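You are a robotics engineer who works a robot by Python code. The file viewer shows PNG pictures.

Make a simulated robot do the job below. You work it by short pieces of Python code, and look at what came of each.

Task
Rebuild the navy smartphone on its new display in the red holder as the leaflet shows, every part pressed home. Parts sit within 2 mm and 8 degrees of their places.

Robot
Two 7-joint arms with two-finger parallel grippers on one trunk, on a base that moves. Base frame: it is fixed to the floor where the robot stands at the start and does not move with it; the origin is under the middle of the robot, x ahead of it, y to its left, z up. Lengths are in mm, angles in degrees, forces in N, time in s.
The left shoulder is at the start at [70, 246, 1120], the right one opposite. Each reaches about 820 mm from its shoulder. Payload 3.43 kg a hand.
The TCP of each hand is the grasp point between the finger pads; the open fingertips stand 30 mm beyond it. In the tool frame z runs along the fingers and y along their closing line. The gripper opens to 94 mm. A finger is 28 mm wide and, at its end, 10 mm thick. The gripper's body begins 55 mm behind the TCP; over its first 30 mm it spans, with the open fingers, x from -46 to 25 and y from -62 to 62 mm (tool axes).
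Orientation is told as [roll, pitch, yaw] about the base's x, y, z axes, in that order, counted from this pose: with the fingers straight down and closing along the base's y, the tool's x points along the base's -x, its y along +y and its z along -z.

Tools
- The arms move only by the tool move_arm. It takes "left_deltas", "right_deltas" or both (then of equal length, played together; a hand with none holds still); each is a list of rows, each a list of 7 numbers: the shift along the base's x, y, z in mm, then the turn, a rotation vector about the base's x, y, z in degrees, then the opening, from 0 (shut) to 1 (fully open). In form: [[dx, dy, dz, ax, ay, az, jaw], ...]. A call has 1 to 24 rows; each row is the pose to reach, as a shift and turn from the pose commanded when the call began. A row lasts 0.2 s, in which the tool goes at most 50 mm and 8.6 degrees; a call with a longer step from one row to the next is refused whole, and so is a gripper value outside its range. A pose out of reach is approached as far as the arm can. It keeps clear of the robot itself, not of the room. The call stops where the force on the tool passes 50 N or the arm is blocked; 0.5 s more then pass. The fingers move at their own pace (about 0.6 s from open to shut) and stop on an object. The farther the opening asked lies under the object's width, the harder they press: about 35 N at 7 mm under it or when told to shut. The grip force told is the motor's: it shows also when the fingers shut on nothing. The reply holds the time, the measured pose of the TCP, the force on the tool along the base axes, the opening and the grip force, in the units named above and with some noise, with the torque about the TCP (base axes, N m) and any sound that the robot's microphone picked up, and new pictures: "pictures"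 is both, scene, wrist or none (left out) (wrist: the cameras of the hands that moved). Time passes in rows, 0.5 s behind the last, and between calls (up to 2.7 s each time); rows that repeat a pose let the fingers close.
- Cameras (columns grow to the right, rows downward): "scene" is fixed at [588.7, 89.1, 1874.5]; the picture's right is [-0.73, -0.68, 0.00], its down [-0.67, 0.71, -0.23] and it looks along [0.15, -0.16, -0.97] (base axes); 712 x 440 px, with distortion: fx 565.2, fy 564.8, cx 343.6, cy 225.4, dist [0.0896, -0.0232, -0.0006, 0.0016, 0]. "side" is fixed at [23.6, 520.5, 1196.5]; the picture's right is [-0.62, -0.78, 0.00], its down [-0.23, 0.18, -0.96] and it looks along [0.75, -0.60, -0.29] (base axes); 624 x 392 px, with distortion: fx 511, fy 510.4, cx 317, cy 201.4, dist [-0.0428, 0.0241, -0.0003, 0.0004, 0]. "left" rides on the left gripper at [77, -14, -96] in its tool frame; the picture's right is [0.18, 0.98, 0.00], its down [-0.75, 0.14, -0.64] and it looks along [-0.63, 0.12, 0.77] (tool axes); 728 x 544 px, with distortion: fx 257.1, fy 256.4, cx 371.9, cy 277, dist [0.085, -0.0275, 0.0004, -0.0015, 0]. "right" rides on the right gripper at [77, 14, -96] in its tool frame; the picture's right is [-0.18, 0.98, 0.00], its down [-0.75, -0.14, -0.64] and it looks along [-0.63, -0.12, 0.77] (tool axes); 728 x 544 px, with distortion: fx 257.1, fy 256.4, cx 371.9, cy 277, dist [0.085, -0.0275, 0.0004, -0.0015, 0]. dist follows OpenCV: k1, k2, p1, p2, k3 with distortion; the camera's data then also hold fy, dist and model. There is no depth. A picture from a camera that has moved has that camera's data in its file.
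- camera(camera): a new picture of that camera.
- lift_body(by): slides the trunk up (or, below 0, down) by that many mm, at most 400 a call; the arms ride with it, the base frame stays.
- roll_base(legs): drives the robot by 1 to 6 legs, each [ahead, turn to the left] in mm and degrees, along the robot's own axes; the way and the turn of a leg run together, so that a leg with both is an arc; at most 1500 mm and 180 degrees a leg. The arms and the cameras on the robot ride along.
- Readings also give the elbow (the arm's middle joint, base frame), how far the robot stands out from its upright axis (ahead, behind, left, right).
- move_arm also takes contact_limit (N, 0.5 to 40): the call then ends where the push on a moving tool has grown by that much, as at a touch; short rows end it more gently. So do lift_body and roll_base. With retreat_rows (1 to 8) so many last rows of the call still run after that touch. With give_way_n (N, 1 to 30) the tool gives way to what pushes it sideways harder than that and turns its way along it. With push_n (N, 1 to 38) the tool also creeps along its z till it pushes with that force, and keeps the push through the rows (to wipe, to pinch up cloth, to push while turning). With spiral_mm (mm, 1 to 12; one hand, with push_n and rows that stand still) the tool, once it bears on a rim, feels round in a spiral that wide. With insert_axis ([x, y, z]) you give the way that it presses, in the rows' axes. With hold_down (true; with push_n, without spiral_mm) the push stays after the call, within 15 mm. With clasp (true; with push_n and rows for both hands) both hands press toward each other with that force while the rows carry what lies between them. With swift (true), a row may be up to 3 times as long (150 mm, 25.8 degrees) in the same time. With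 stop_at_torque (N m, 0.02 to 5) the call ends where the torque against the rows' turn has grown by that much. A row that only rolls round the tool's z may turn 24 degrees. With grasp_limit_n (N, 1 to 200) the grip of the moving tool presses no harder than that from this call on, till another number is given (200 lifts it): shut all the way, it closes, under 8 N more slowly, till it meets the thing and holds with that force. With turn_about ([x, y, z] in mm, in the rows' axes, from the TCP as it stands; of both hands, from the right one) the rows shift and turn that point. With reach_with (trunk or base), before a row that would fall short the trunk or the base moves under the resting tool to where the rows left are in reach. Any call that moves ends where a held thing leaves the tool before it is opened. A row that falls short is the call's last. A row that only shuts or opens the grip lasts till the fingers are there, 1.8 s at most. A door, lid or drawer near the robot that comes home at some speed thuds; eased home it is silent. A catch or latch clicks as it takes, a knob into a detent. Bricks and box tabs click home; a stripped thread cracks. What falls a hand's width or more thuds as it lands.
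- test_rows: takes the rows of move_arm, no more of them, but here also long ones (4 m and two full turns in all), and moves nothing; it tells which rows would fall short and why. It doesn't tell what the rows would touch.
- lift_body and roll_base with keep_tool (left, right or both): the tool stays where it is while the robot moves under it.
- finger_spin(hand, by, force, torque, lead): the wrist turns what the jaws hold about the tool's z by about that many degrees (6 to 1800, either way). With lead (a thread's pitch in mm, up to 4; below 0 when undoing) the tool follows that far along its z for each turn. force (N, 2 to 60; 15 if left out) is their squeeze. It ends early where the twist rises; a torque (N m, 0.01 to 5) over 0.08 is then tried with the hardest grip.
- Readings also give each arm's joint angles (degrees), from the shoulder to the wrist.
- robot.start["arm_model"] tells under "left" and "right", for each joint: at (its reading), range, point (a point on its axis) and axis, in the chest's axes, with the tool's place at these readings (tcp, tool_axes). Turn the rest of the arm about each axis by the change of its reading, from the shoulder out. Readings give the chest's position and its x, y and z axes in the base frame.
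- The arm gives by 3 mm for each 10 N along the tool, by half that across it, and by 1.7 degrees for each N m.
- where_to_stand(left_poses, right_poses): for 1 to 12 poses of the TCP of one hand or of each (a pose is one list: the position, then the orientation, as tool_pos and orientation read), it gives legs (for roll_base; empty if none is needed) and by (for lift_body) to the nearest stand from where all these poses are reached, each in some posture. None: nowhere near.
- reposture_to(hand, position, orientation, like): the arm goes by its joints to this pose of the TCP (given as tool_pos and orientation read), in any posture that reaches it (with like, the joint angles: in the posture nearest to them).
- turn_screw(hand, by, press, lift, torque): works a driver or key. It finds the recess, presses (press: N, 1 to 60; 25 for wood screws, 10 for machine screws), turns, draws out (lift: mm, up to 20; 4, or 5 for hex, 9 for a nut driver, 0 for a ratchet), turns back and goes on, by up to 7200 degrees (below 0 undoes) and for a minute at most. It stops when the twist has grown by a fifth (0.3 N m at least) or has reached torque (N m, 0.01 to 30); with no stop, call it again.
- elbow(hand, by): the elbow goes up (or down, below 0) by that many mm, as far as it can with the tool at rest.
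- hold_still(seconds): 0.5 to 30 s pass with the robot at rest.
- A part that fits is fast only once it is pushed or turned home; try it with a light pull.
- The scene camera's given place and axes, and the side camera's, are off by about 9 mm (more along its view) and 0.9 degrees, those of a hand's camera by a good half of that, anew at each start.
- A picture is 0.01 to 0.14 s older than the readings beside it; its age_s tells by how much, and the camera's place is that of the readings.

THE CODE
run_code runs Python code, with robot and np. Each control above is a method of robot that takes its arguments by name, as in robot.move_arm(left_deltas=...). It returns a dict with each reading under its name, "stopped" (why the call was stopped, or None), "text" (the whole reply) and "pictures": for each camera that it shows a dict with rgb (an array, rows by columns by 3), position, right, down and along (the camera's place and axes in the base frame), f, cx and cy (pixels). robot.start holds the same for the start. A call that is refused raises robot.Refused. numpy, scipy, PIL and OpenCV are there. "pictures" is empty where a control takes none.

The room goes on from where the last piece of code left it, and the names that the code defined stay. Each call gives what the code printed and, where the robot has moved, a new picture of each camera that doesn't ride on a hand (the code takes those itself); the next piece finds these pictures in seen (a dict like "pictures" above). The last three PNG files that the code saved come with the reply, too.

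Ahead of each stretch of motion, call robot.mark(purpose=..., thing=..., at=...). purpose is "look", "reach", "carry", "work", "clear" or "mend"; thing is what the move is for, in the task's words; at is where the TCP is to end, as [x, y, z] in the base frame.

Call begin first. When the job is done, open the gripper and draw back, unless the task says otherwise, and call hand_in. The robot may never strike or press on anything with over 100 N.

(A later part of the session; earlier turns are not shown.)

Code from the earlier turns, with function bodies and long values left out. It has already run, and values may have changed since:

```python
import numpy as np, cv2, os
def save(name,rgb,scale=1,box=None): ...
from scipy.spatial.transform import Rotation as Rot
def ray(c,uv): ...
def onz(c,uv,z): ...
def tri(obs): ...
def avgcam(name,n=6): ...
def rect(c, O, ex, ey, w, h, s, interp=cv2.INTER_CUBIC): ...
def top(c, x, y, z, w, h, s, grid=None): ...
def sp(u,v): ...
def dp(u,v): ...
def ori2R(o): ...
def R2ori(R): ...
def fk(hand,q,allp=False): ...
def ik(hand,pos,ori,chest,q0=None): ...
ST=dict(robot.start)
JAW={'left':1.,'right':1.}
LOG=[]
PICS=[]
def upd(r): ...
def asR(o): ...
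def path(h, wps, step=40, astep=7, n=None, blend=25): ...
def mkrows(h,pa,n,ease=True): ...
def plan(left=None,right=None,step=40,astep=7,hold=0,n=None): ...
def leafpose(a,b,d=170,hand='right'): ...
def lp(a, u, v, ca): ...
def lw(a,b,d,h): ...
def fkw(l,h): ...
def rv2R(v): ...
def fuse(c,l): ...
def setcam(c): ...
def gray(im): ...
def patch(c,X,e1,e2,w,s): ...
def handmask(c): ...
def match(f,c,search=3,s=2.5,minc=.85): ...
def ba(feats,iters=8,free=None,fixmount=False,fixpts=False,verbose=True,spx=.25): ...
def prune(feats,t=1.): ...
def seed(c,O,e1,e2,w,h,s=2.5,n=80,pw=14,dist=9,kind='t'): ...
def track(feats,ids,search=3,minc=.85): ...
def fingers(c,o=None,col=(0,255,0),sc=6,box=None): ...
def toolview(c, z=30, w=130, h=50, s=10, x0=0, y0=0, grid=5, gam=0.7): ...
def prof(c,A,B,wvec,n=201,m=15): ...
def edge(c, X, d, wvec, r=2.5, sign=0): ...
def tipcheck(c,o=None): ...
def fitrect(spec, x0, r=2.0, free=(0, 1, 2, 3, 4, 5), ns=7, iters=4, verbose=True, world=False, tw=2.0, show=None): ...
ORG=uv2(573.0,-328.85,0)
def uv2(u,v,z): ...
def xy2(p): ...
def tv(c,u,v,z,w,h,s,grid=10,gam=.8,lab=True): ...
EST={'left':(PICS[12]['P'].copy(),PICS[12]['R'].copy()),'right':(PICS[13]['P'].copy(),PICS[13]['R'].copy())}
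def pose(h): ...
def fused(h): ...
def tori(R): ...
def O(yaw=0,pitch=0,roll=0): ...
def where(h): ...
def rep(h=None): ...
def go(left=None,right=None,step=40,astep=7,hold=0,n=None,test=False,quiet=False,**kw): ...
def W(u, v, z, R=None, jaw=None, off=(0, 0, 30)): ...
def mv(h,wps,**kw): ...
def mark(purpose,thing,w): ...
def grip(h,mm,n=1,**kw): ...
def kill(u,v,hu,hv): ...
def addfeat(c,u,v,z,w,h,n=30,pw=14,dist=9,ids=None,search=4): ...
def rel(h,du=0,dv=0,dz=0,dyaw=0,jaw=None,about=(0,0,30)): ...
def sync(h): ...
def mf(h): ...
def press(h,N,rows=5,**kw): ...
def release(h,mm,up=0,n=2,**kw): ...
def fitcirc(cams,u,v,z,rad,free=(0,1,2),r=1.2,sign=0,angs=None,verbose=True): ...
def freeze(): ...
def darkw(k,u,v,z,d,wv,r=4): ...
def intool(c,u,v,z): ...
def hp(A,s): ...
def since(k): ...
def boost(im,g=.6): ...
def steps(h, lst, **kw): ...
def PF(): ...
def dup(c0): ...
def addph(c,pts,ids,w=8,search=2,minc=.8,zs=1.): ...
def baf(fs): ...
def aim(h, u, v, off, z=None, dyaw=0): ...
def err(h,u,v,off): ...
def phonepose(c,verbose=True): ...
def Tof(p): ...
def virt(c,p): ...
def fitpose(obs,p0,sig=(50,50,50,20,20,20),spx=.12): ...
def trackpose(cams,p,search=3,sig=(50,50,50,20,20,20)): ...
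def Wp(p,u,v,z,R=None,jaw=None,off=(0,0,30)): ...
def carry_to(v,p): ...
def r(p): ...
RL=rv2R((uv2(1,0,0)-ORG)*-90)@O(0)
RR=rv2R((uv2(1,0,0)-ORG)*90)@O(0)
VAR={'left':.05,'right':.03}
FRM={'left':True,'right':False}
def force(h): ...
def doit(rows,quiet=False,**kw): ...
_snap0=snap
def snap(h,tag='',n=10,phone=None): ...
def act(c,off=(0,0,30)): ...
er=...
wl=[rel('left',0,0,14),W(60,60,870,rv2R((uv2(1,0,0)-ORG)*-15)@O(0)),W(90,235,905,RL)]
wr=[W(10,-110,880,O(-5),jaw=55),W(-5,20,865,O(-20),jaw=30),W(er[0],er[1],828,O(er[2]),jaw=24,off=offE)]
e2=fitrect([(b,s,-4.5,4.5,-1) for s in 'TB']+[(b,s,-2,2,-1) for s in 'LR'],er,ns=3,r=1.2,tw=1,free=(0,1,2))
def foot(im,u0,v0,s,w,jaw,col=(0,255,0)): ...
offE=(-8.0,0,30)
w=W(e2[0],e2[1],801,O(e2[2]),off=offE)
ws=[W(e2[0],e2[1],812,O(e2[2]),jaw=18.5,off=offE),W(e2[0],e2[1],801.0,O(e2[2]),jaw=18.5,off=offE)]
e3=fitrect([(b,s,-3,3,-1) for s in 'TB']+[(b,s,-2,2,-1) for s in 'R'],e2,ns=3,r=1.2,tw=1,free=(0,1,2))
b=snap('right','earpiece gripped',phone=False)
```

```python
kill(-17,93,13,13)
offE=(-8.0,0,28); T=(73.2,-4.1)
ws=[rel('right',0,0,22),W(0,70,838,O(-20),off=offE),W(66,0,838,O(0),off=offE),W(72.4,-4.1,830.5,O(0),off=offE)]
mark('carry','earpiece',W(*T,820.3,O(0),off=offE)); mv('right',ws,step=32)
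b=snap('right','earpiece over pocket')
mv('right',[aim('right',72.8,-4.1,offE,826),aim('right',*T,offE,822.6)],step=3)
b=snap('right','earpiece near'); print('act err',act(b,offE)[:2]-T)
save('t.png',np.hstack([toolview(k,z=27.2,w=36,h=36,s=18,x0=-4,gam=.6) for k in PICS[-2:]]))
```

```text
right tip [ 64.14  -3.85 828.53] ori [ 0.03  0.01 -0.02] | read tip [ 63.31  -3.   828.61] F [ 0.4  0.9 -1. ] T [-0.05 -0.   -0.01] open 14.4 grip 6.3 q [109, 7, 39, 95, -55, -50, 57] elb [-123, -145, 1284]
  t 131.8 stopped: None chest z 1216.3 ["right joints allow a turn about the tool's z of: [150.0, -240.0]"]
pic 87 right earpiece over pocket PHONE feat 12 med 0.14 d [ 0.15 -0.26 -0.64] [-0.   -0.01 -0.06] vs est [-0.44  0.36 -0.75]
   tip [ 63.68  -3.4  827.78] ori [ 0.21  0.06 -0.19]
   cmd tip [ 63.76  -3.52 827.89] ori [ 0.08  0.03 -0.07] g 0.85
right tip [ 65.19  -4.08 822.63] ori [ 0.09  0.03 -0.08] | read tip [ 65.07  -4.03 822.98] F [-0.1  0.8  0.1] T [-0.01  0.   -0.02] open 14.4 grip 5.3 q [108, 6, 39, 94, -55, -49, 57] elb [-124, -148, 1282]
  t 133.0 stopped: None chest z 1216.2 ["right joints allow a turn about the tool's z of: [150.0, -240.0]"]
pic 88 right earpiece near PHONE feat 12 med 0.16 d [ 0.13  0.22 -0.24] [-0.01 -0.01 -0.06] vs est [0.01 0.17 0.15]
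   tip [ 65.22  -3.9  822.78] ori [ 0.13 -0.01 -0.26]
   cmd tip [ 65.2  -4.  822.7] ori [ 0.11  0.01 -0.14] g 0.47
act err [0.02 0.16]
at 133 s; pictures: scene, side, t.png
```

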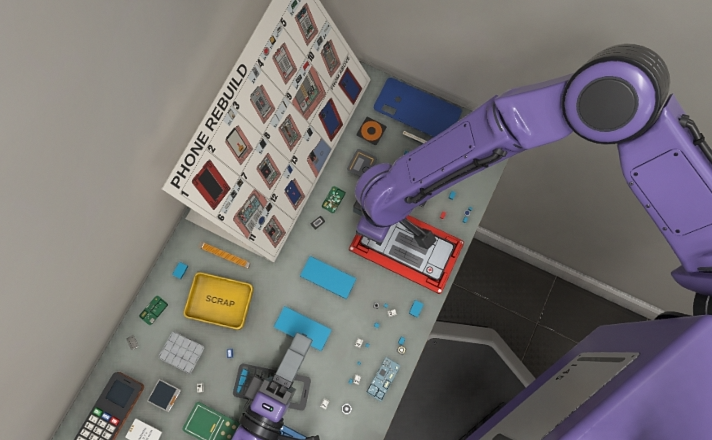

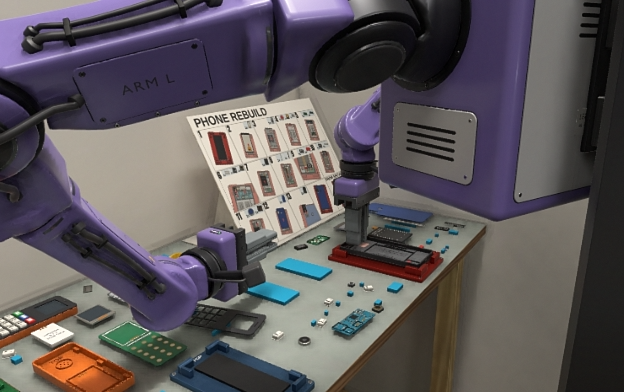

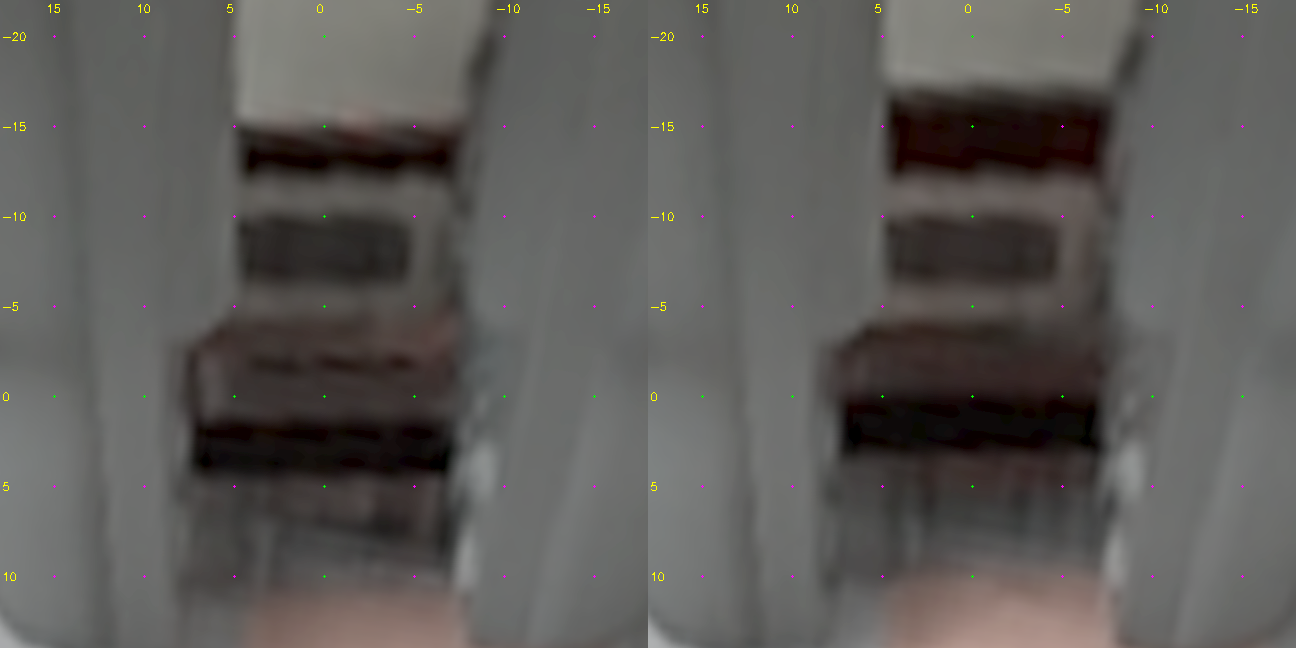

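```python
mv('right',[aim('right',*T,offE,819.9)],step=1,hold=2); print(mf('right'))
b=snap('right','earpiece down'); print('act err',act(b,offE)[:2]-T)
if act(b)[2]<820.7:
    steps('right',[(0,0,.3,18.5),(0,0,.4,18.5),(0,0,.5,18.5),(-.3,0,3,18.5),(-.6,0,4.5,18.5)])
    b=snap('right','earpiece released')
    fitrect([(b,s,-3,3,1) for s in 'TB']+[(b,s,-1,1,1) for s in 'LR'],[*T,0,1.8,4.8,821.8],ns=3,r=1.2,tw=1,free=(0,1,2))
save('t.png',np.hstack([tv(k,72,-4,821.8,36,30,20,5,gam=.6) for k in PICS[-2:]]))
```

```text
right tip [ 65.17  -4.08 819.96] ori [ 0.12  0.01 -0.15] | read tip [ 64.63  -4.16 821.  ] F [ 0.2 -0.7 -0.5] T [0.   0.04 0.02] open 14.4 grip 5.2 q [108, 6, 39, 94, -55, -49, 57] elb [-122, -149, 1281]
  t 134.4 stopped: None chest z 1216.2 ["right joints allow a turn about the tool's z of: [150.0, -240.0]"]
[-0.06 -0.2  -0.31]
pic 89 right earpiece down PHONE feat 12 med 0.15 d [ 0.14 -0.32 -0.48] [-0.01 -0.01 -0.04] vs est [-0.48 -0.22  0.52]
   tip [ 64.69  -4.26 820.47] ori [ 0.18 -0.   -0.26]
   cmd tip [ 65.02  -4.14 820.12] ori [ 0.14  0.01 -0.18] g 0.33
act err [-0.51 -0.21]
right tip [ 64.39  -4.13 824.63] ori [ 0.14  0.01 -0.18] | read tip [ 63.74  -4.03 824.7 ] F [-0.2  0.3 -0.1] T [-0.   -0.04 -0.01] open 18.7 grip 0.0 q [108, 6, 39, 95, -55, -49, 57] elb [-124, -148, 1284]
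  t 135.9 stopped: None chest z 1216.2 ["right joints allow a turn about the tool's z of: [150.0, -240.0]"]
pic 90 right earpiece released PHONE feat 12 med 0.16 d [ 0.02 -0.48 -0.09] [-0.01 -0.01 -0.06] vs est [-0.42 -0.31 -0.58]
   tip [ 63.97  -4.44 824.05] ori [ 0.15  0.02 -0.27]
   cmd tip [ 64.28  -4.21 824.48] ori [ 0.14  0.01 -0.21] g 0.26
u 73.60 v -4.11 yaw 0.15 L 3.60 W 9.60 z 821.80 | 90T -0.16~0.07 90B -0.20~0.11 90L 0.02~0.05 90R 0.05~0.01
at 136 s; pictures: scene, side, t.png
```

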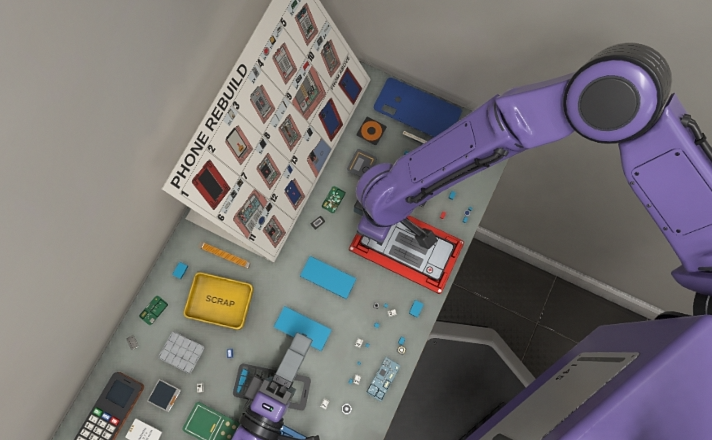

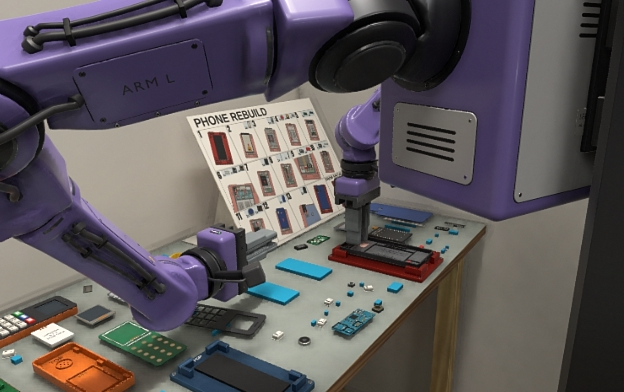

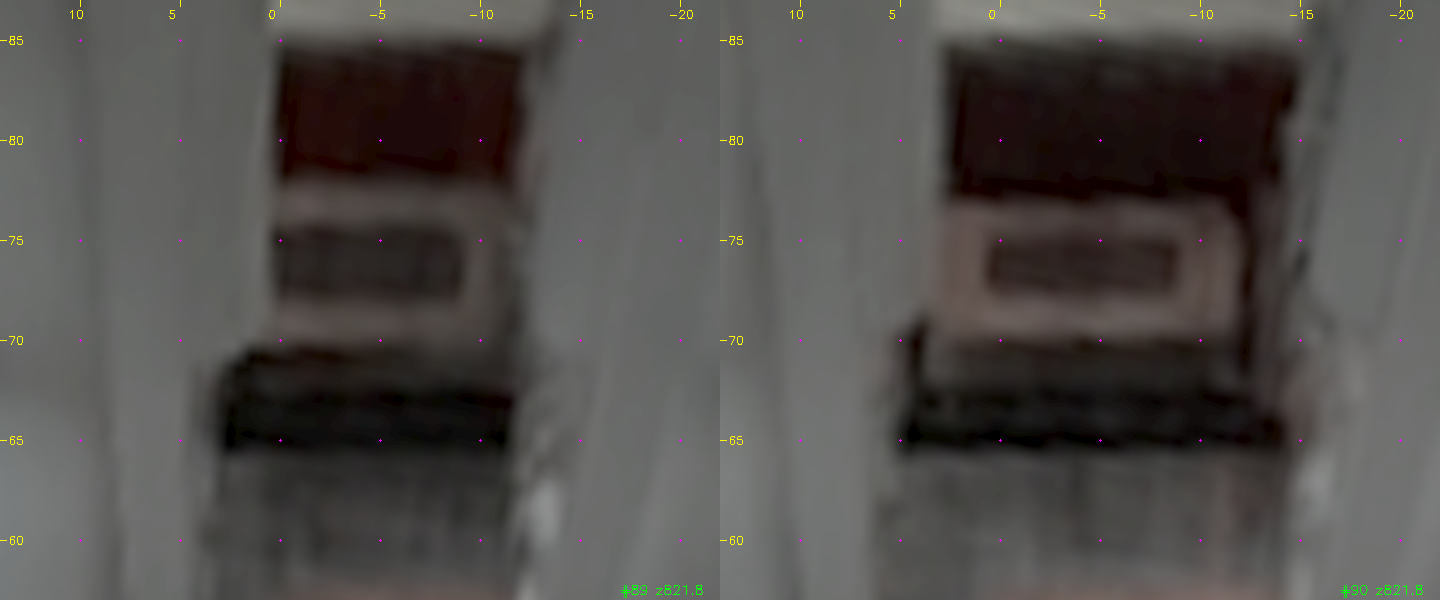

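```python
mark('work','earpiece',aim('right',*T,offE,820.8))
def tipto(h,lst,**kw):
    # rows given as absolute fingertip places (u,v,z,jaw mm); orientation kept
    p,R=pose(h); t=xy2(p+R@[0,0,30]); return steps(h,[(a-t[0],b-t[1],c-t[2],j) for a,b,c,j in lst],**kw)
tipto('right',[(63.9,-4.1,824.6,8),(63.7,-4.1,824.6,0),(63.7,-4.1,824.6,0),(63.7,-4.1,824.4,0),(63.7,-4.1,822.6,0),(63.7,-4.1,821.3,0),(64.3,-4.1,821.1,0),(65.0,-4.1,820.8,0),(65.2,-4.1,820.3,0),(65.0,-4.1,818.8,0),(65,-4.1,817,0),(65,-4.1,817,0),(65,-4.1,817,0)],grasp_limit_n=15); print(mf('right'))
b=snap('right','earpiece pressed')
tipto('right',[(64.8,-4.1,820,0),(64.6,-4.1,823,0),(64.3,-4.1,826,0),(64,-4.1,829,20),(64,-4.1,831,24)])
b=snap('right','earpiece check')
fitrect([(b,s,-3,3,1) for s in 'TB']+[(b,s,-1,1,1) for s in 'LR'],[*T,0,1.8,4.8,821.8],ns=3,r=1.2,tw=1,free=(0,1,2,3))
save('t.png',np.hstack([tv(k,72,-4,821.8,36,30,20,5,gam=.6) for k in (90,b)]))
```

```text
right tip [ 65.    -4.11 817.02] ori [ 0.14  0.01 -0.21] | read tip [ 64.71  -4.37 820.39] F [-1.8 -0.5  6.8] T [-0.03  0.03 -0.02] open 0.1 grip 2.2 q [107, 7, 39, 94, -56, -49, 57] elb [-121, -147, 1279]
  t 139.5 stopped: None chest z 1216.2 ["right joints allow a turn about the tool's z of: [150.0, -240.0]"]
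[-1.39 -0.8   7.39]
pic 91 right earpiece pressed PHONE feat 12 med 0.17 d [ 0.37 -0.4   0.14] [-0.01 -0.01 -0.06] vs est [ 0.39 -0.3   3.46]
   tip [ 65.44  -4.41 820.49] ori [ 0.15 -0.09 -0.27]
   cmd tip [ 65.03  -4.12 817.06] ori [ 0.14  0.01 -0.21] g 0.05
right tip [ 63.98  -4.07 831.  ] ori [ 0.15  0.01 -0.21] | read tip [ 63.28  -3.33 830.91] F [-0.1  1.2  0.3] T [-0.03  0.01 -0.02] open 23.7 grip 0.1 q [109, 7, 40, 95, -55, -50, 57] elb [-124, -149, 1289]
  t 140.9 stopped: None chest z 1216.5 ["right joints allow a turn about the tool's z of: [150.0, -240.0]"]
pic 92 right earpiece check PHONE feat 12 med 0.16 d [ 0.73 -0.85 -0.51] [-0.01 -0.01 -0.08] vs est [ 0.32 -0.3  -0.7 ]
   tip [ 64.29  -4.36 830.29] ori [ 0.18  0.02 -0.3 ]
   cmd tip [ 64.05  -4.14 830.83] ori [ 0.16  0.02 -0.24] g 0.23
u 73.45 v -4.37 yaw 1.12 L 4.01 W 9.60 z 821.80 | 92T 0.01~0.06 92B -0.01~0.06 92L 0.08~0.06 92R 0.08~0.06
at 141 s; pictures: scene, side, t.png
```

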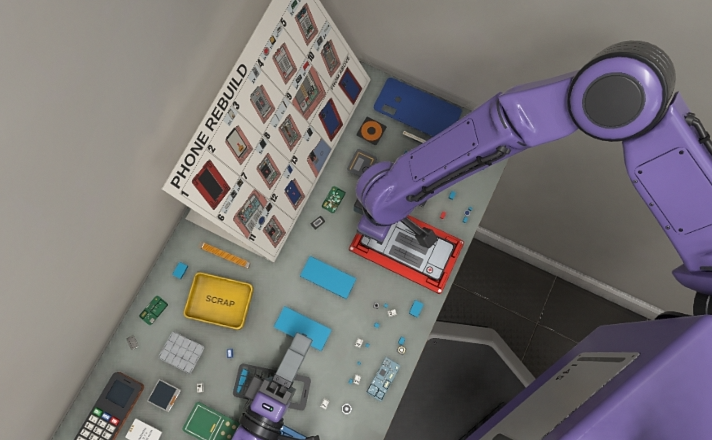

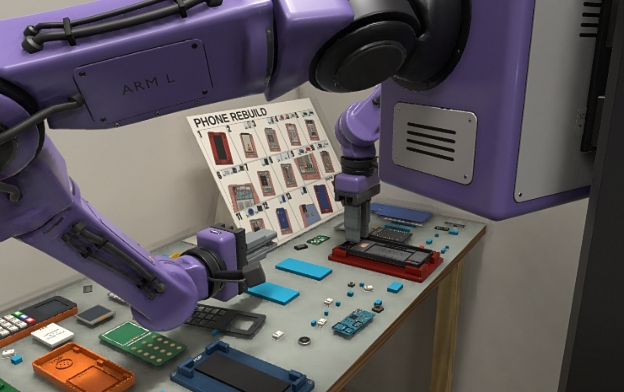

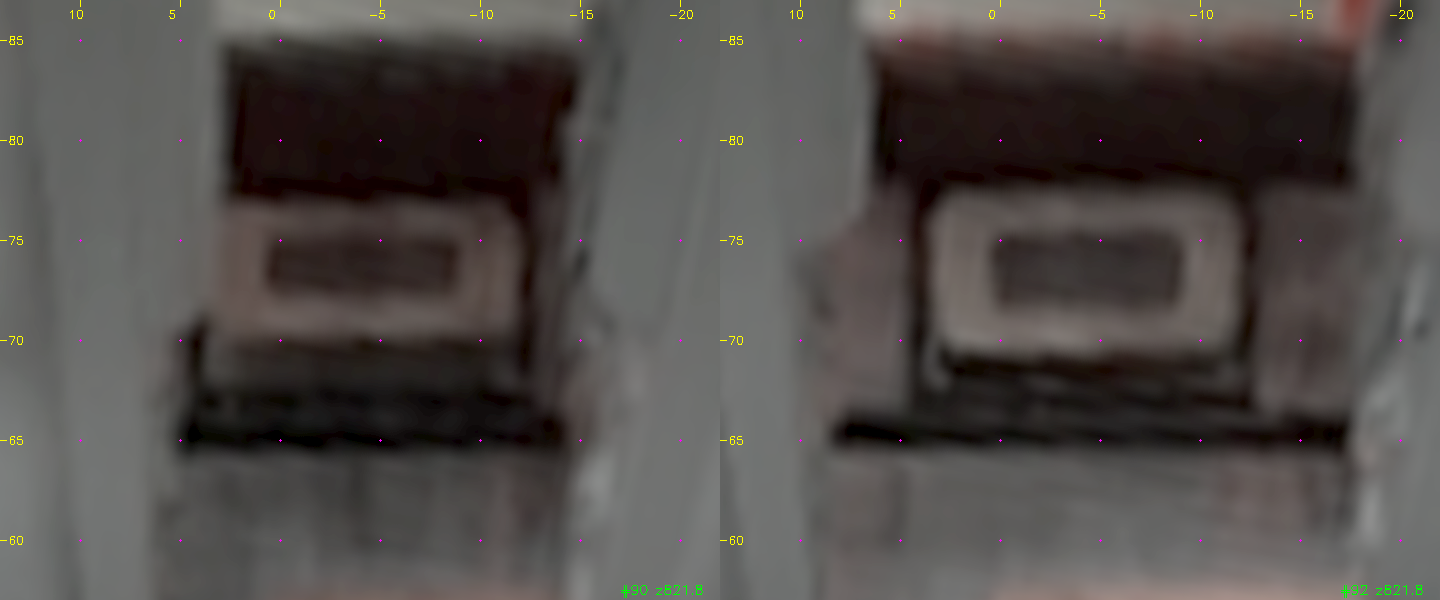

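```python
wr=[rel('right',0,0,22),W(72,25,885,rv2R((uv2(1,0,0)-ORG)*25)@O(0),jaw=20),W(82.8,128,904.4,RR,jaw=18)]
wl=[W(89.2,150,904.4,RL)]
go(wl,wr,test=True)
mark('mend','front camera',wr[-1]); go(wl,wr)
b=snap('right','handover 0',n=20,phone=False); c=snap('left','handover 0',n=20,phone=False)
pl=c['P']+c['R']@[-1.9,0,32.3]; q=b['R'].T@(pl-b['P']); print('part face in right tool',q)
save('t.png',np.hstack([toolview(b,z=q[2],w=44,h=44,s=16,x0=-8,gam=.6),toolview(c,z=q[2]+2.3,w=44,h=44,s=16,x0=0,gam=.6)]))
save('s.png',np.hstack([b['rgb'],c['rgb']]))
```

```text
{'left_deltas': 15, 'right_deltas': 15} every row is in reach
left tip [ 88.68 149.65 905.56] ori [-90.01  -0.02   0.01] | read tip [ 88.42 149.46 906.21] F [-0.  -0.1 -0.3] T [-0.01  0.03  0.02] open 7.6 grip 25.7 q [51, 68, 76, 112, -147, 44, 84] elb [48, 619, 1122]
  t 144.4 stopped: None chest z 1216.3 ["left joints allow a turn about the tool's z of: [270.0, -120.0]", "right joints allow a turn about the tool's z of: [200.0, -200.0]"]
right tip [ 82.   128.29 905.02] ori [89.99 -0.04 -0.01] | read tip [ 81.41 128.52 905.45] F [ 0.4 -0.1 -0.4] T [ 0.    0.01 -0.01] open 18.3 grip 0.1 q [56, 23, 88, 66, 10, -81, -5] elb [-200, -188, 1063]
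  t 144.4 stopped: None chest z 1216.3 ["left joints allow a turn about the tool's z of: [270.0, -120.0]", "right joints allow a turn about the tool's z of: [200.0, -200.0]"]
pic 93 FEW FEATURES 1
   tip [ 81.9  128.35 905.31] ori [89.91 -0.3  -0.04]
   cmd tip [ 81.89 128.34 905.31] ori [89.96 -0.12 -0.02] g 0.94
pic 94 left handover 0 table feat 16 med 0.19 d [ 0.13 -0.07 -0.49] [0.03 0.03 0.01] vs est [ 0.04 -0.77 -0.09]
   tip [ 88.76 148.88 905.44] ori [-89.96  -0.14   0.1 ]
   cmd tip [ 88.73 148.92 905.47] ori [-89.99  -0.06   0.03] g 0.95
part face in right tool [-8.76  0.12 48.24]
at 144 s; pictures: scene, side, t.png, s.png
```

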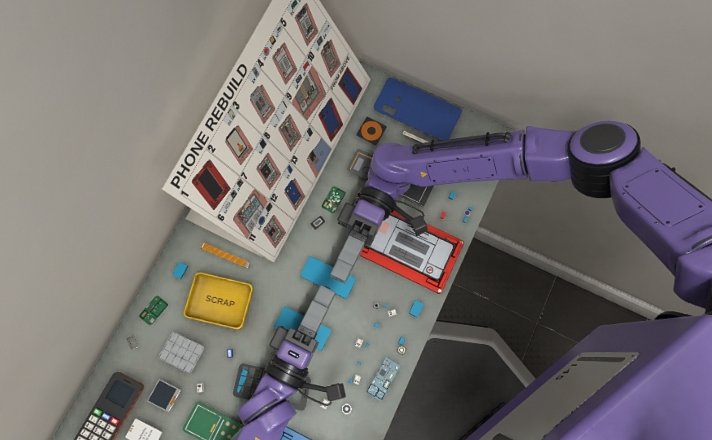

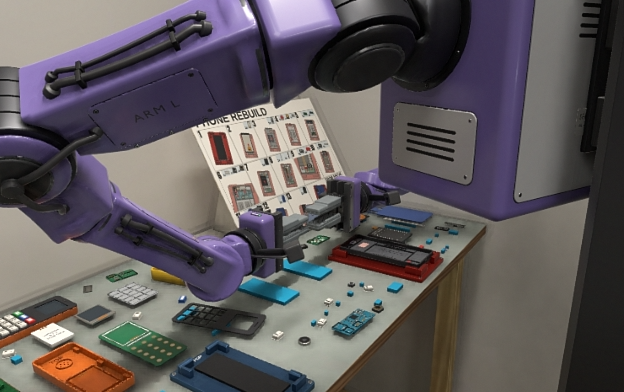

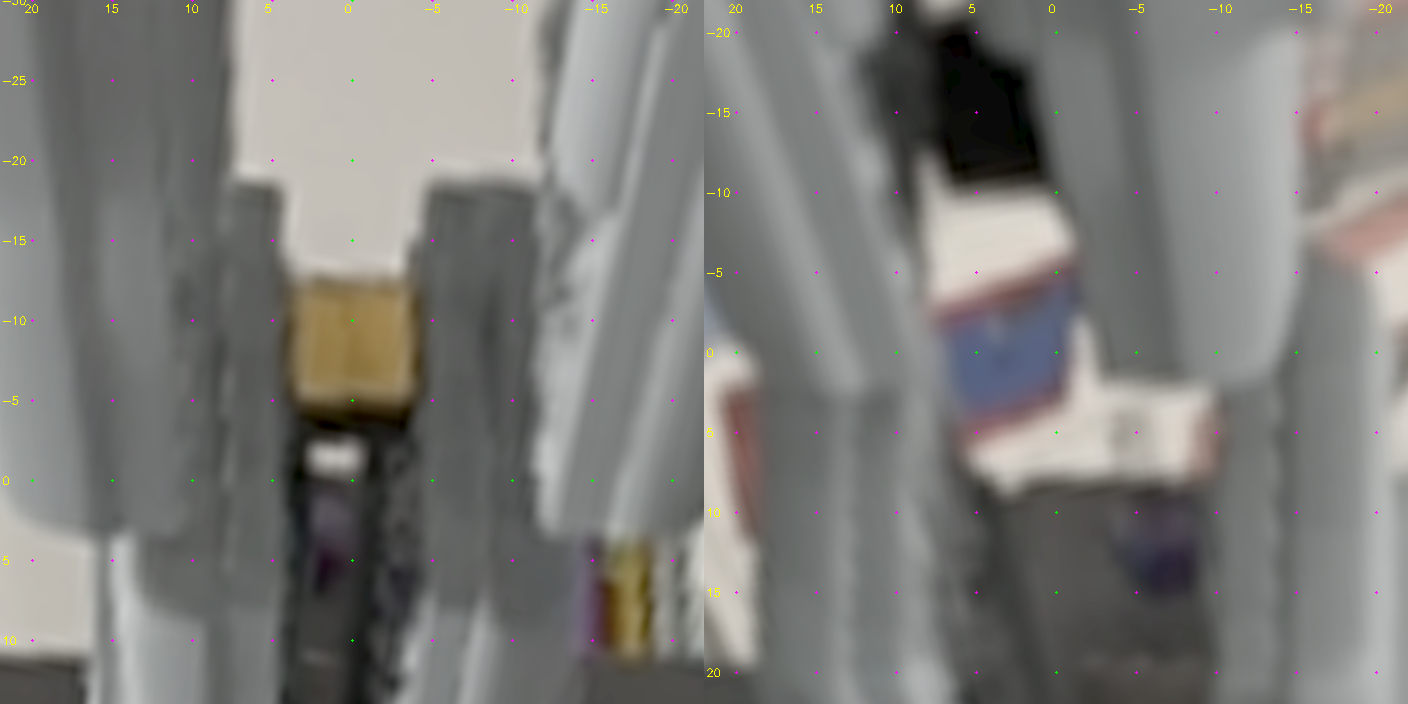

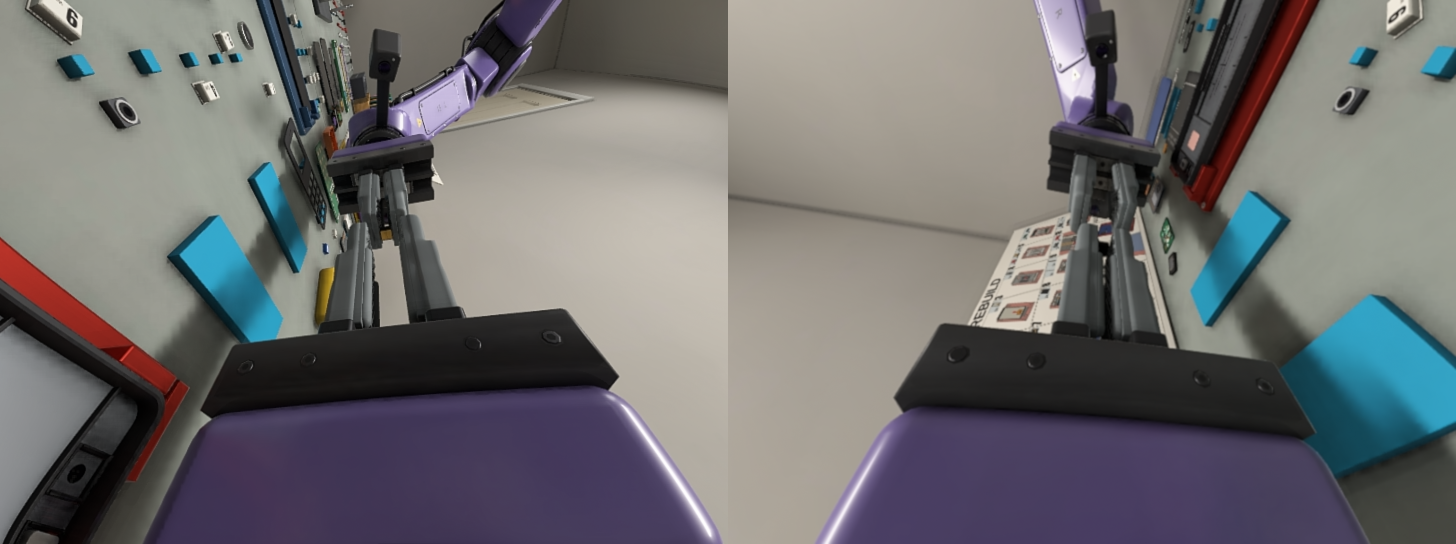

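```python
steps('right',[(.2,7,0,15),(.2,14,0,13),(.2,17.5,0,13)],quiet=True)
steps('right',[(0,.6*i,0,13) for i in range(1,9)],contact_limit=1.5)
print(ST['left_contact_force'])
b=snap('right','handover 1',n=20,phone=False); c=snap('left','handover 1',n=20,phone=False)
pl=c['P']+c['R']@[-1.9,0,32.3]; q=b['R'].T@(pl-b['P']); print('part face in right tool',q)
save('t.png',np.hstack([toolview(b,z=27,w=44,h=44,s=16,x0=-4,gam=.6),toolview(c,z=30,w=44,h=44,s=16,x0=0,gam=.6)]))
```

```text
right tip [ 82.16 150.59 905.3 ] ori [89.95 -0.16 -0.03] | read tip [ 82.66 150.38 905.49] F [ 0.7 -1.1  0.9] T [ 0.    0.01 -0.03] open 13.0 grip 0.1 q [56, 21, 87, 67, 9, -78, -6] elb [-193, -182, 1057]
  t 147.7 stopped: None chest z 1216.3 ["right joints allow a turn about the tool's z of: [200.0, -200.0]"]
[-0.8, 0.8, 0.4]
pic 95 FEW FEATURES 1
   tip [ 82.81 150.29 905.36] ori [89.9  -0.31 -0.07]
   cmd tip [ 82.48 150.44 905.33] ori [89.94 -0.2  -0.04] g 0.50
pic 96 left handover 1 table feat 16 med 0.15 d [-0.17 -0.3  -0.45] [ 0.03  0.03 -0.02] vs est [ 0.04  0.31 -0.04]
   tip [ 88.82 149.23 905.38] ori [-89.9   -0.19   0.13]
   cmd tip [ 88.76 149.07 905.43] ori [-89.97  -0.1    0.06] g 0.49
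part face in right tool [-7.92 -0.03 26.66]
at 148 s; pictures: scene, side, t.png
```

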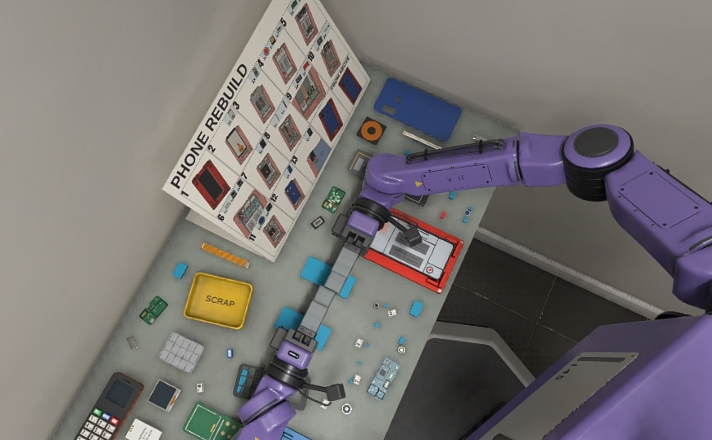

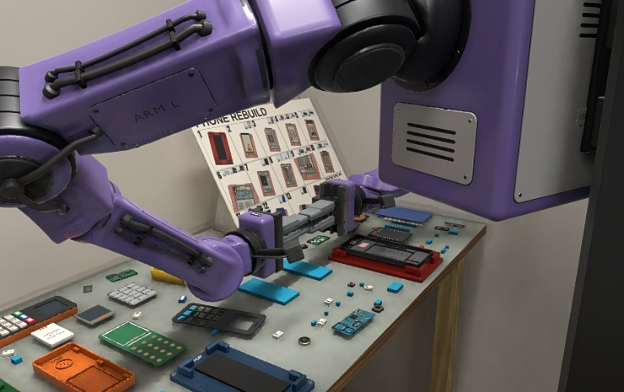

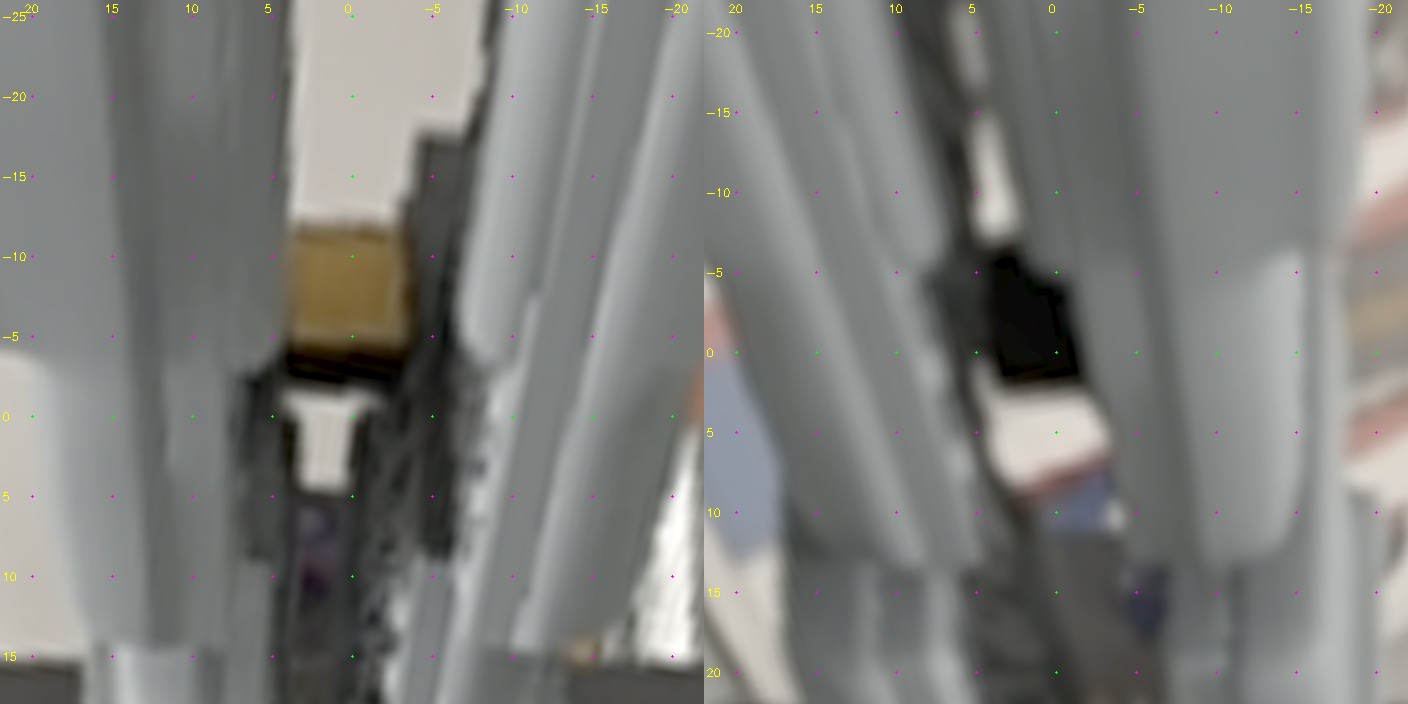

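```python
grip('right',0,grasp_limit_n=10)
print(ST['left_contact_force'],ST['left_opening'])
b=snap('right','handover 2',n=12,phone=False)
if 6.8<ST['right_opening']<8.3:
    steps('left',[(0,0,0,13),(0,.3,0,16),(0,4,0,18),(0,14,0,20),(0,25,0,20)])
    b=snap('right','handover 3',n=16,phone=False)
save('t.png',np.hstack([toolview(k,z=27.3,w=36,h=36,s=18,x0=-4,gam=.6) for k in PICS[-2:]]))
```

```text
right tip [ 82.47 150.45 905.31] ori [89.93 -0.22 -0.05] | read tip [ 82.28 150.6  904.99] F [ 0.3 -0.9  1. ] T [ 0.06 -0.01  0.01] open 8.0 grip 12.7 q [56, 21, 87, 67, 9, -78, -6] elb [-193, -182, 1057]
  t 148.2 stopped: None chest z 1216.3 ["right joints allow a turn about the tool's z of: [200.0, -200.0]"]
[-1.0, 0.6, -1.0] 7.6
pic 97 FEW FEATURES 1
   tip [ 82.5  150.51 904.96] ori [89.88 -0.32 -0.05]
   cmd tip [ 82.48 150.47 905.19] ori [89.91 -0.25 -0.05] g 0.34
left tip [ 88.71 174.11 905.47] ori [-89.96  -0.12   0.06] | read tip [ 87.89 174.67 906.11] F [ 0.2 -0.5  0.7] T [0.02 0.   0.04] open 20.3 grip 0.1 q [52, 72, 73, 113, -151, 47, 85] elb [43, 634, 1135]
  t 150.2 stopped: None chest z 1216.2 ["left joints allow a turn about the tool's z of: [260.0, -130.0]"]
pic 98 FEW FEATURES 1
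   tip [ 82.08 151.15 904.54] ori [89.95 -0.26 -0.01]
   cmd tip [ 82.38 150.64 905.03] ori [89.92 -0.25 -0.04] g 0.25
at 150 s; pictures: scene, side, t.png
```

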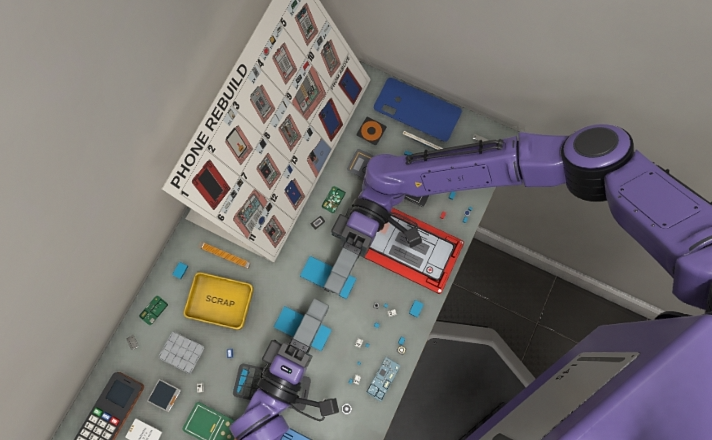

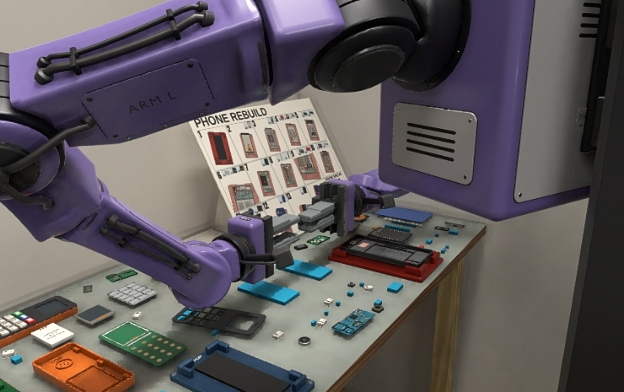

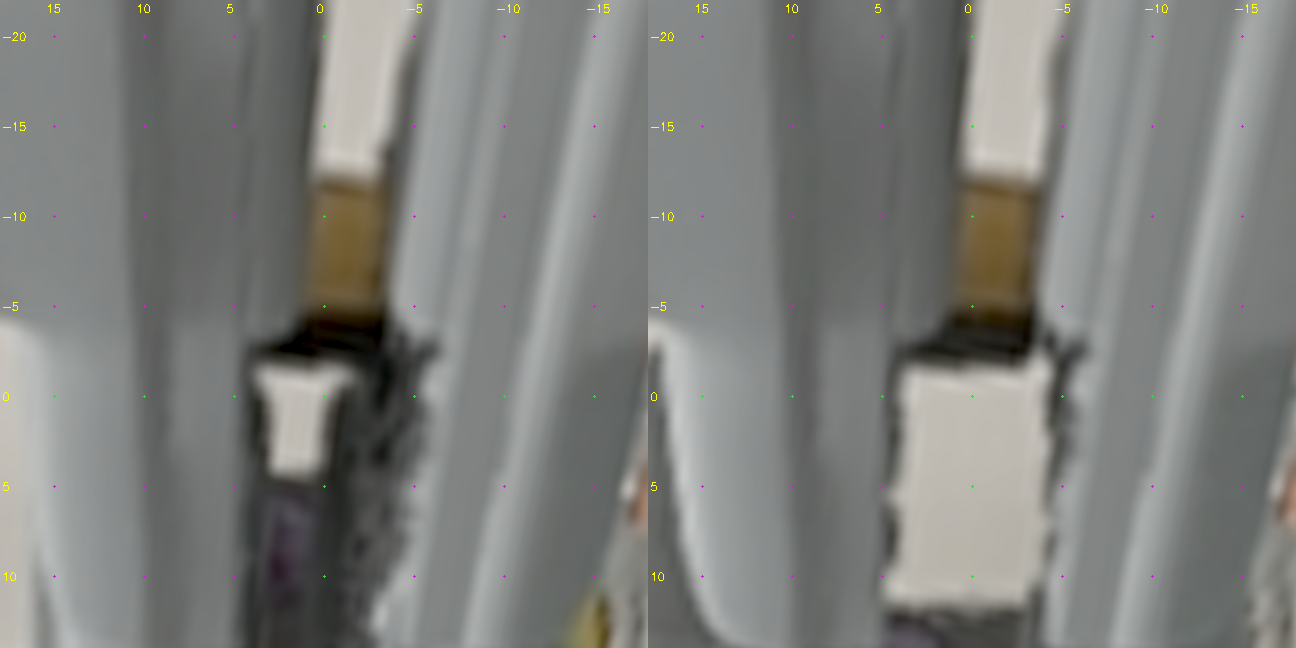

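```python
offC=(-8.3,0,27.3); T=(73.2,15.7)
wr=[rel('right',0,-15,0),W(73,50,872,rv2R((uv2(1,0,0)-ORG)*30)@O(0),off=offC),W(72.4,15.7,848,O(0),off=offC),W(72.4,15.7,833,O(0),off=offC)]
wl=[W(110,215,915,rv2R((uv2(1,0,0)-ORG)*-60)@O(0),jaw=40),W(250,300,905,O(0),jaw=60)]
go(wl,wr,test=True)
mark('mend','front camera',W(*T,822,O(0),off=offC)); go(wl,wr)
b=snap('right','front camera over pocket'); c=snap('left','toward sub board',n=16)
save('t.png',np.hstack([toolview(k,z=27.3,w=36,h=36,s=18,x0=-4,gam=.6) for k in (PICS[98],b)]))
save('s.png',np.vstack([tv(k,355,290,802,330,150,4,10) for k in(14,c)]))
```

```text
{'left_deltas': 16, 'right_deltas': 16} every row is in reach
left tip [250.08 299.83 905.3 ] ori [ 0.   -0.02 -0.  ] | read tip [250.22 299.73 905.49] F [-1.1 -0.1  0.7] T [0.   0.   0.04] open 62.6 grip 0.2 q [129, -16, -21, 103, -147, 45, 155] elb [24, 266, 1370]
  t 154.4 stopped: None chest z 1215.2 ["left joints allow a turn about the tool's z of: [340.0, -10.0]", "right joints allow a turn about the tool's z of: [130.0, -240.0]"]
right tip [ 64.27  15.64 830.72] ori [-0.01 -0.01 -0.02] | read tip [ 64.41  15.55 831.04] F [ 0.   0.  -0.6] T [-0.   -0.01  0.03] open 7.9 grip 12.9 q [111, 2, 38, 95, -51, -47, 57] elb [-116, -125, 1298]
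  t 154.4 stopped: None chest z 1215.2 ["left joints allow a turn about the tool's z of: [340.0, -10.0]", "right joints allow a turn about the tool's z of: [130.0, -240.0]"]
pic 99 right front camera over pocket PHONE feat 17 med 0.20 d [ 0.35 -0.15 -0.42] [ 0.01 -0.02  0.09] vs est [ 0.61 -0.32 -0.52]
   tip [ 64.92  15.27 830.21] ori [-0.1  -0.09 -0.1 ]
   cmd tip [ 64.85  15.33 830.24] ori [-0.04 -0.03 -0.04] g 0.94
pic 100 left toward sub board table feat 7 med 0.21 d [ 0.38  0.35 -0.15] [-0.02 -0.    0.02] vs est [0.46 0.07 0.17]
   tip [250.63 299.88 905.46] ori [-0.03 -0.19  0.01]
   cmd tip [250.54 299.89 905.45] ori [-0.01 -0.07  0.  ] g 0.93
at 154 s; pictures: scene, side, t.png, s.png
```

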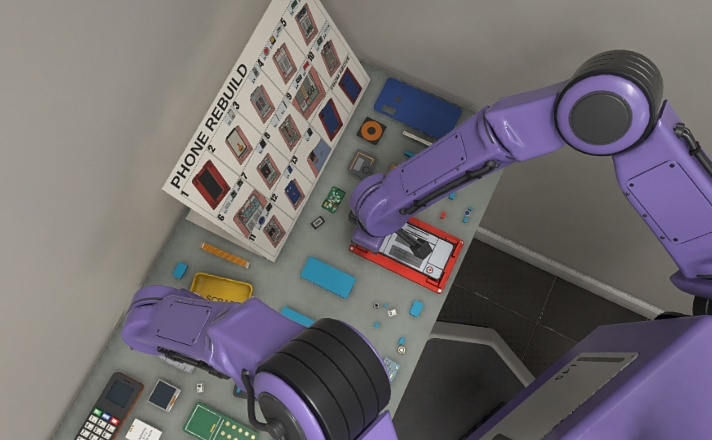

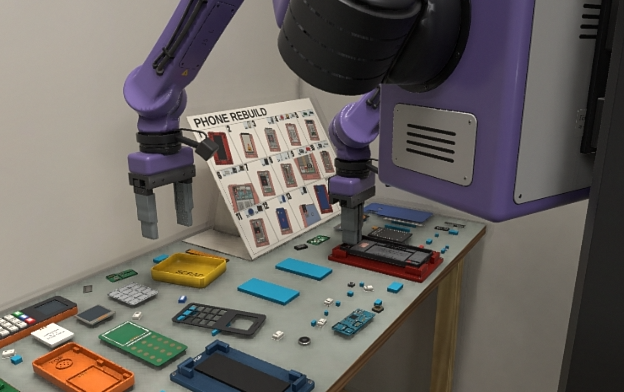

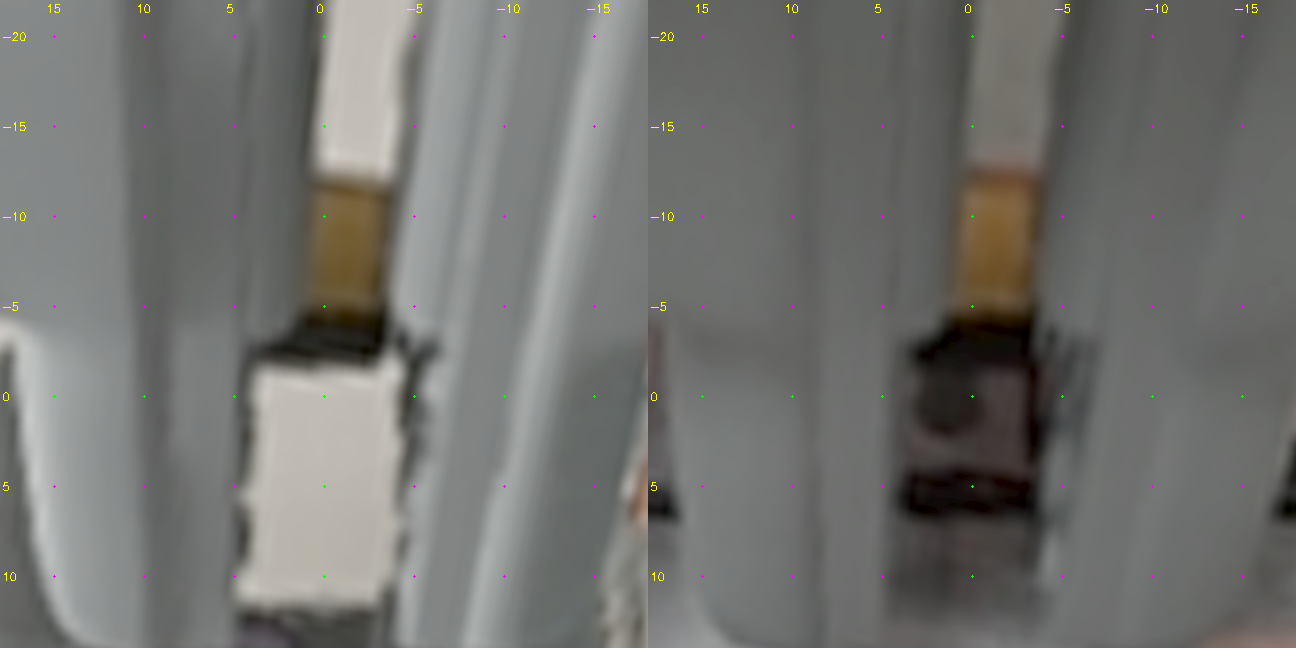

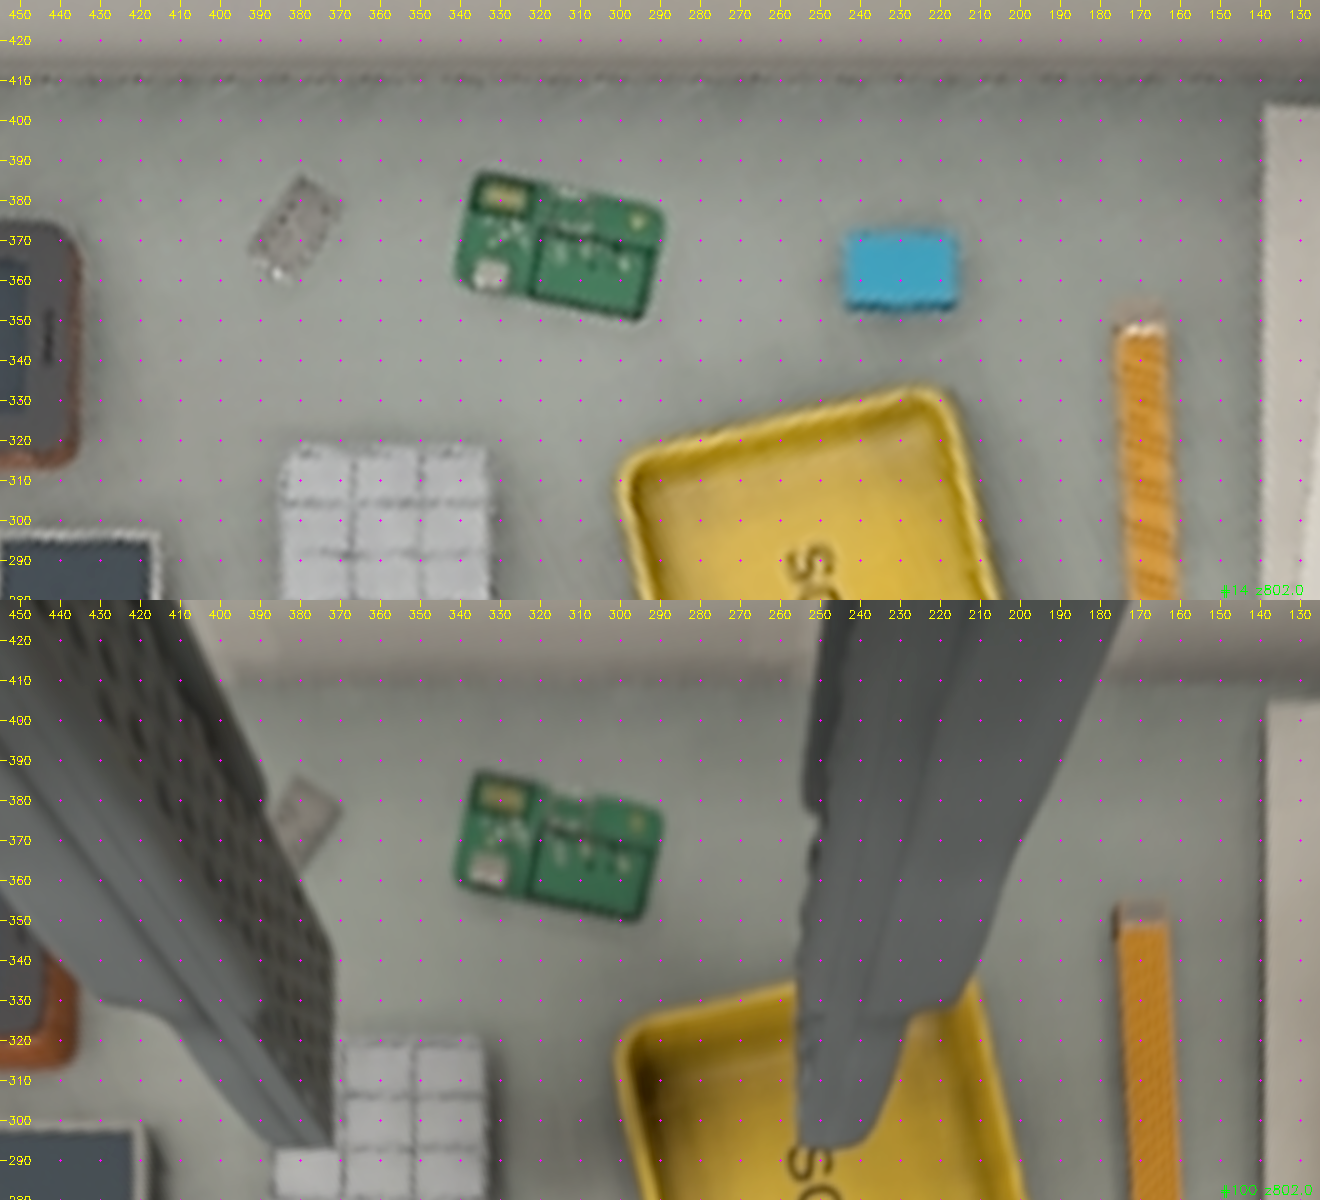

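```python
T=(73.3,15.7)
mv('right',[aim('right',72.9,15.7,offC,826.5),aim('right',*T,offC,823)],step=3)
b=snap('right','front camera near'); print('act err',act(b,offC)[:2]-T)
mv('right',[aim('right',*T,offC,819.7)],step=1,hold=2); print(mf('right'))
b=snap('right','front camera down'); print('act err',act(b,offC)[:2]-T)
save('t.png',np.hstack([toolview(k,z=27.3,w=36,h=36,s=18,x0=-4,gam=.6) for k in PICS[-2:]]))
```

```text
right tip [ 64.99  15.69 823.08] ori [-0.05 -0.04 -0.06] | read tip [ 64.83  15.53 823.79] F [0.  0.  0.8] T [ 0.03 -0.01  0.01] open 7.9 grip 12.7 q [110, 1, 37, 94, -52, -46, 57] elb [-114, -122, 1293]
  t 155.6 stopped: None chest z 1215.2 ["right joints allow a turn about the tool's z of: [130.0, -240.0]"]
pic 101 right front camera near PHONE feat 15 med 0.21 d [ 0.31 -0.03 -0.45] [ 0.01 -0.01  0.01] vs est [ 0.32 -0.17  0.17]
   tip [ 65.34  15.48 823.25] ori [-0.12 -0.11 -0.13]
   cmd tip [ 65.15  15.59 823.16] ori [-0.07 -0.06 -0.08] g 0.49
act err [ 0.34 -0.23]
right tip [ 64.97  15.69 819.73] ori [-0.07 -0.06 -0.08] | read tip [ 64.55  15.58 821.64] F [0.5 0.9 3.7] T [ 0.03 -0.05 -0.01] open 7.9 grip 13.1 q [110, 1, 37, 94, -52, -46, 57] elb [-115, -124, 1289]
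  t 157.3 stopped: None chest z 1215.2 ["right joints allow a turn about the tool's z of: [130.0, -240.0]"]
[-0.6  -0.17  4.87]
pic 102 right front camera down PHONE feat 15 med 0.19 d [ 0.45 -0.1  -0.35] [ 0.02 -0.04  0.02] vs est [-0.03 -0.35  1.45]
   tip [ 65.04  15.34 821.17] ori [-0.08 -0.25 -0.12]
   cmd tip [ 64.96  15.65 819.73] ori [-0.07 -0.06 -0.08] g 0.09
act err [ 0.03 -0.38]
at 157 s; pictures: scene, side, t.png
```

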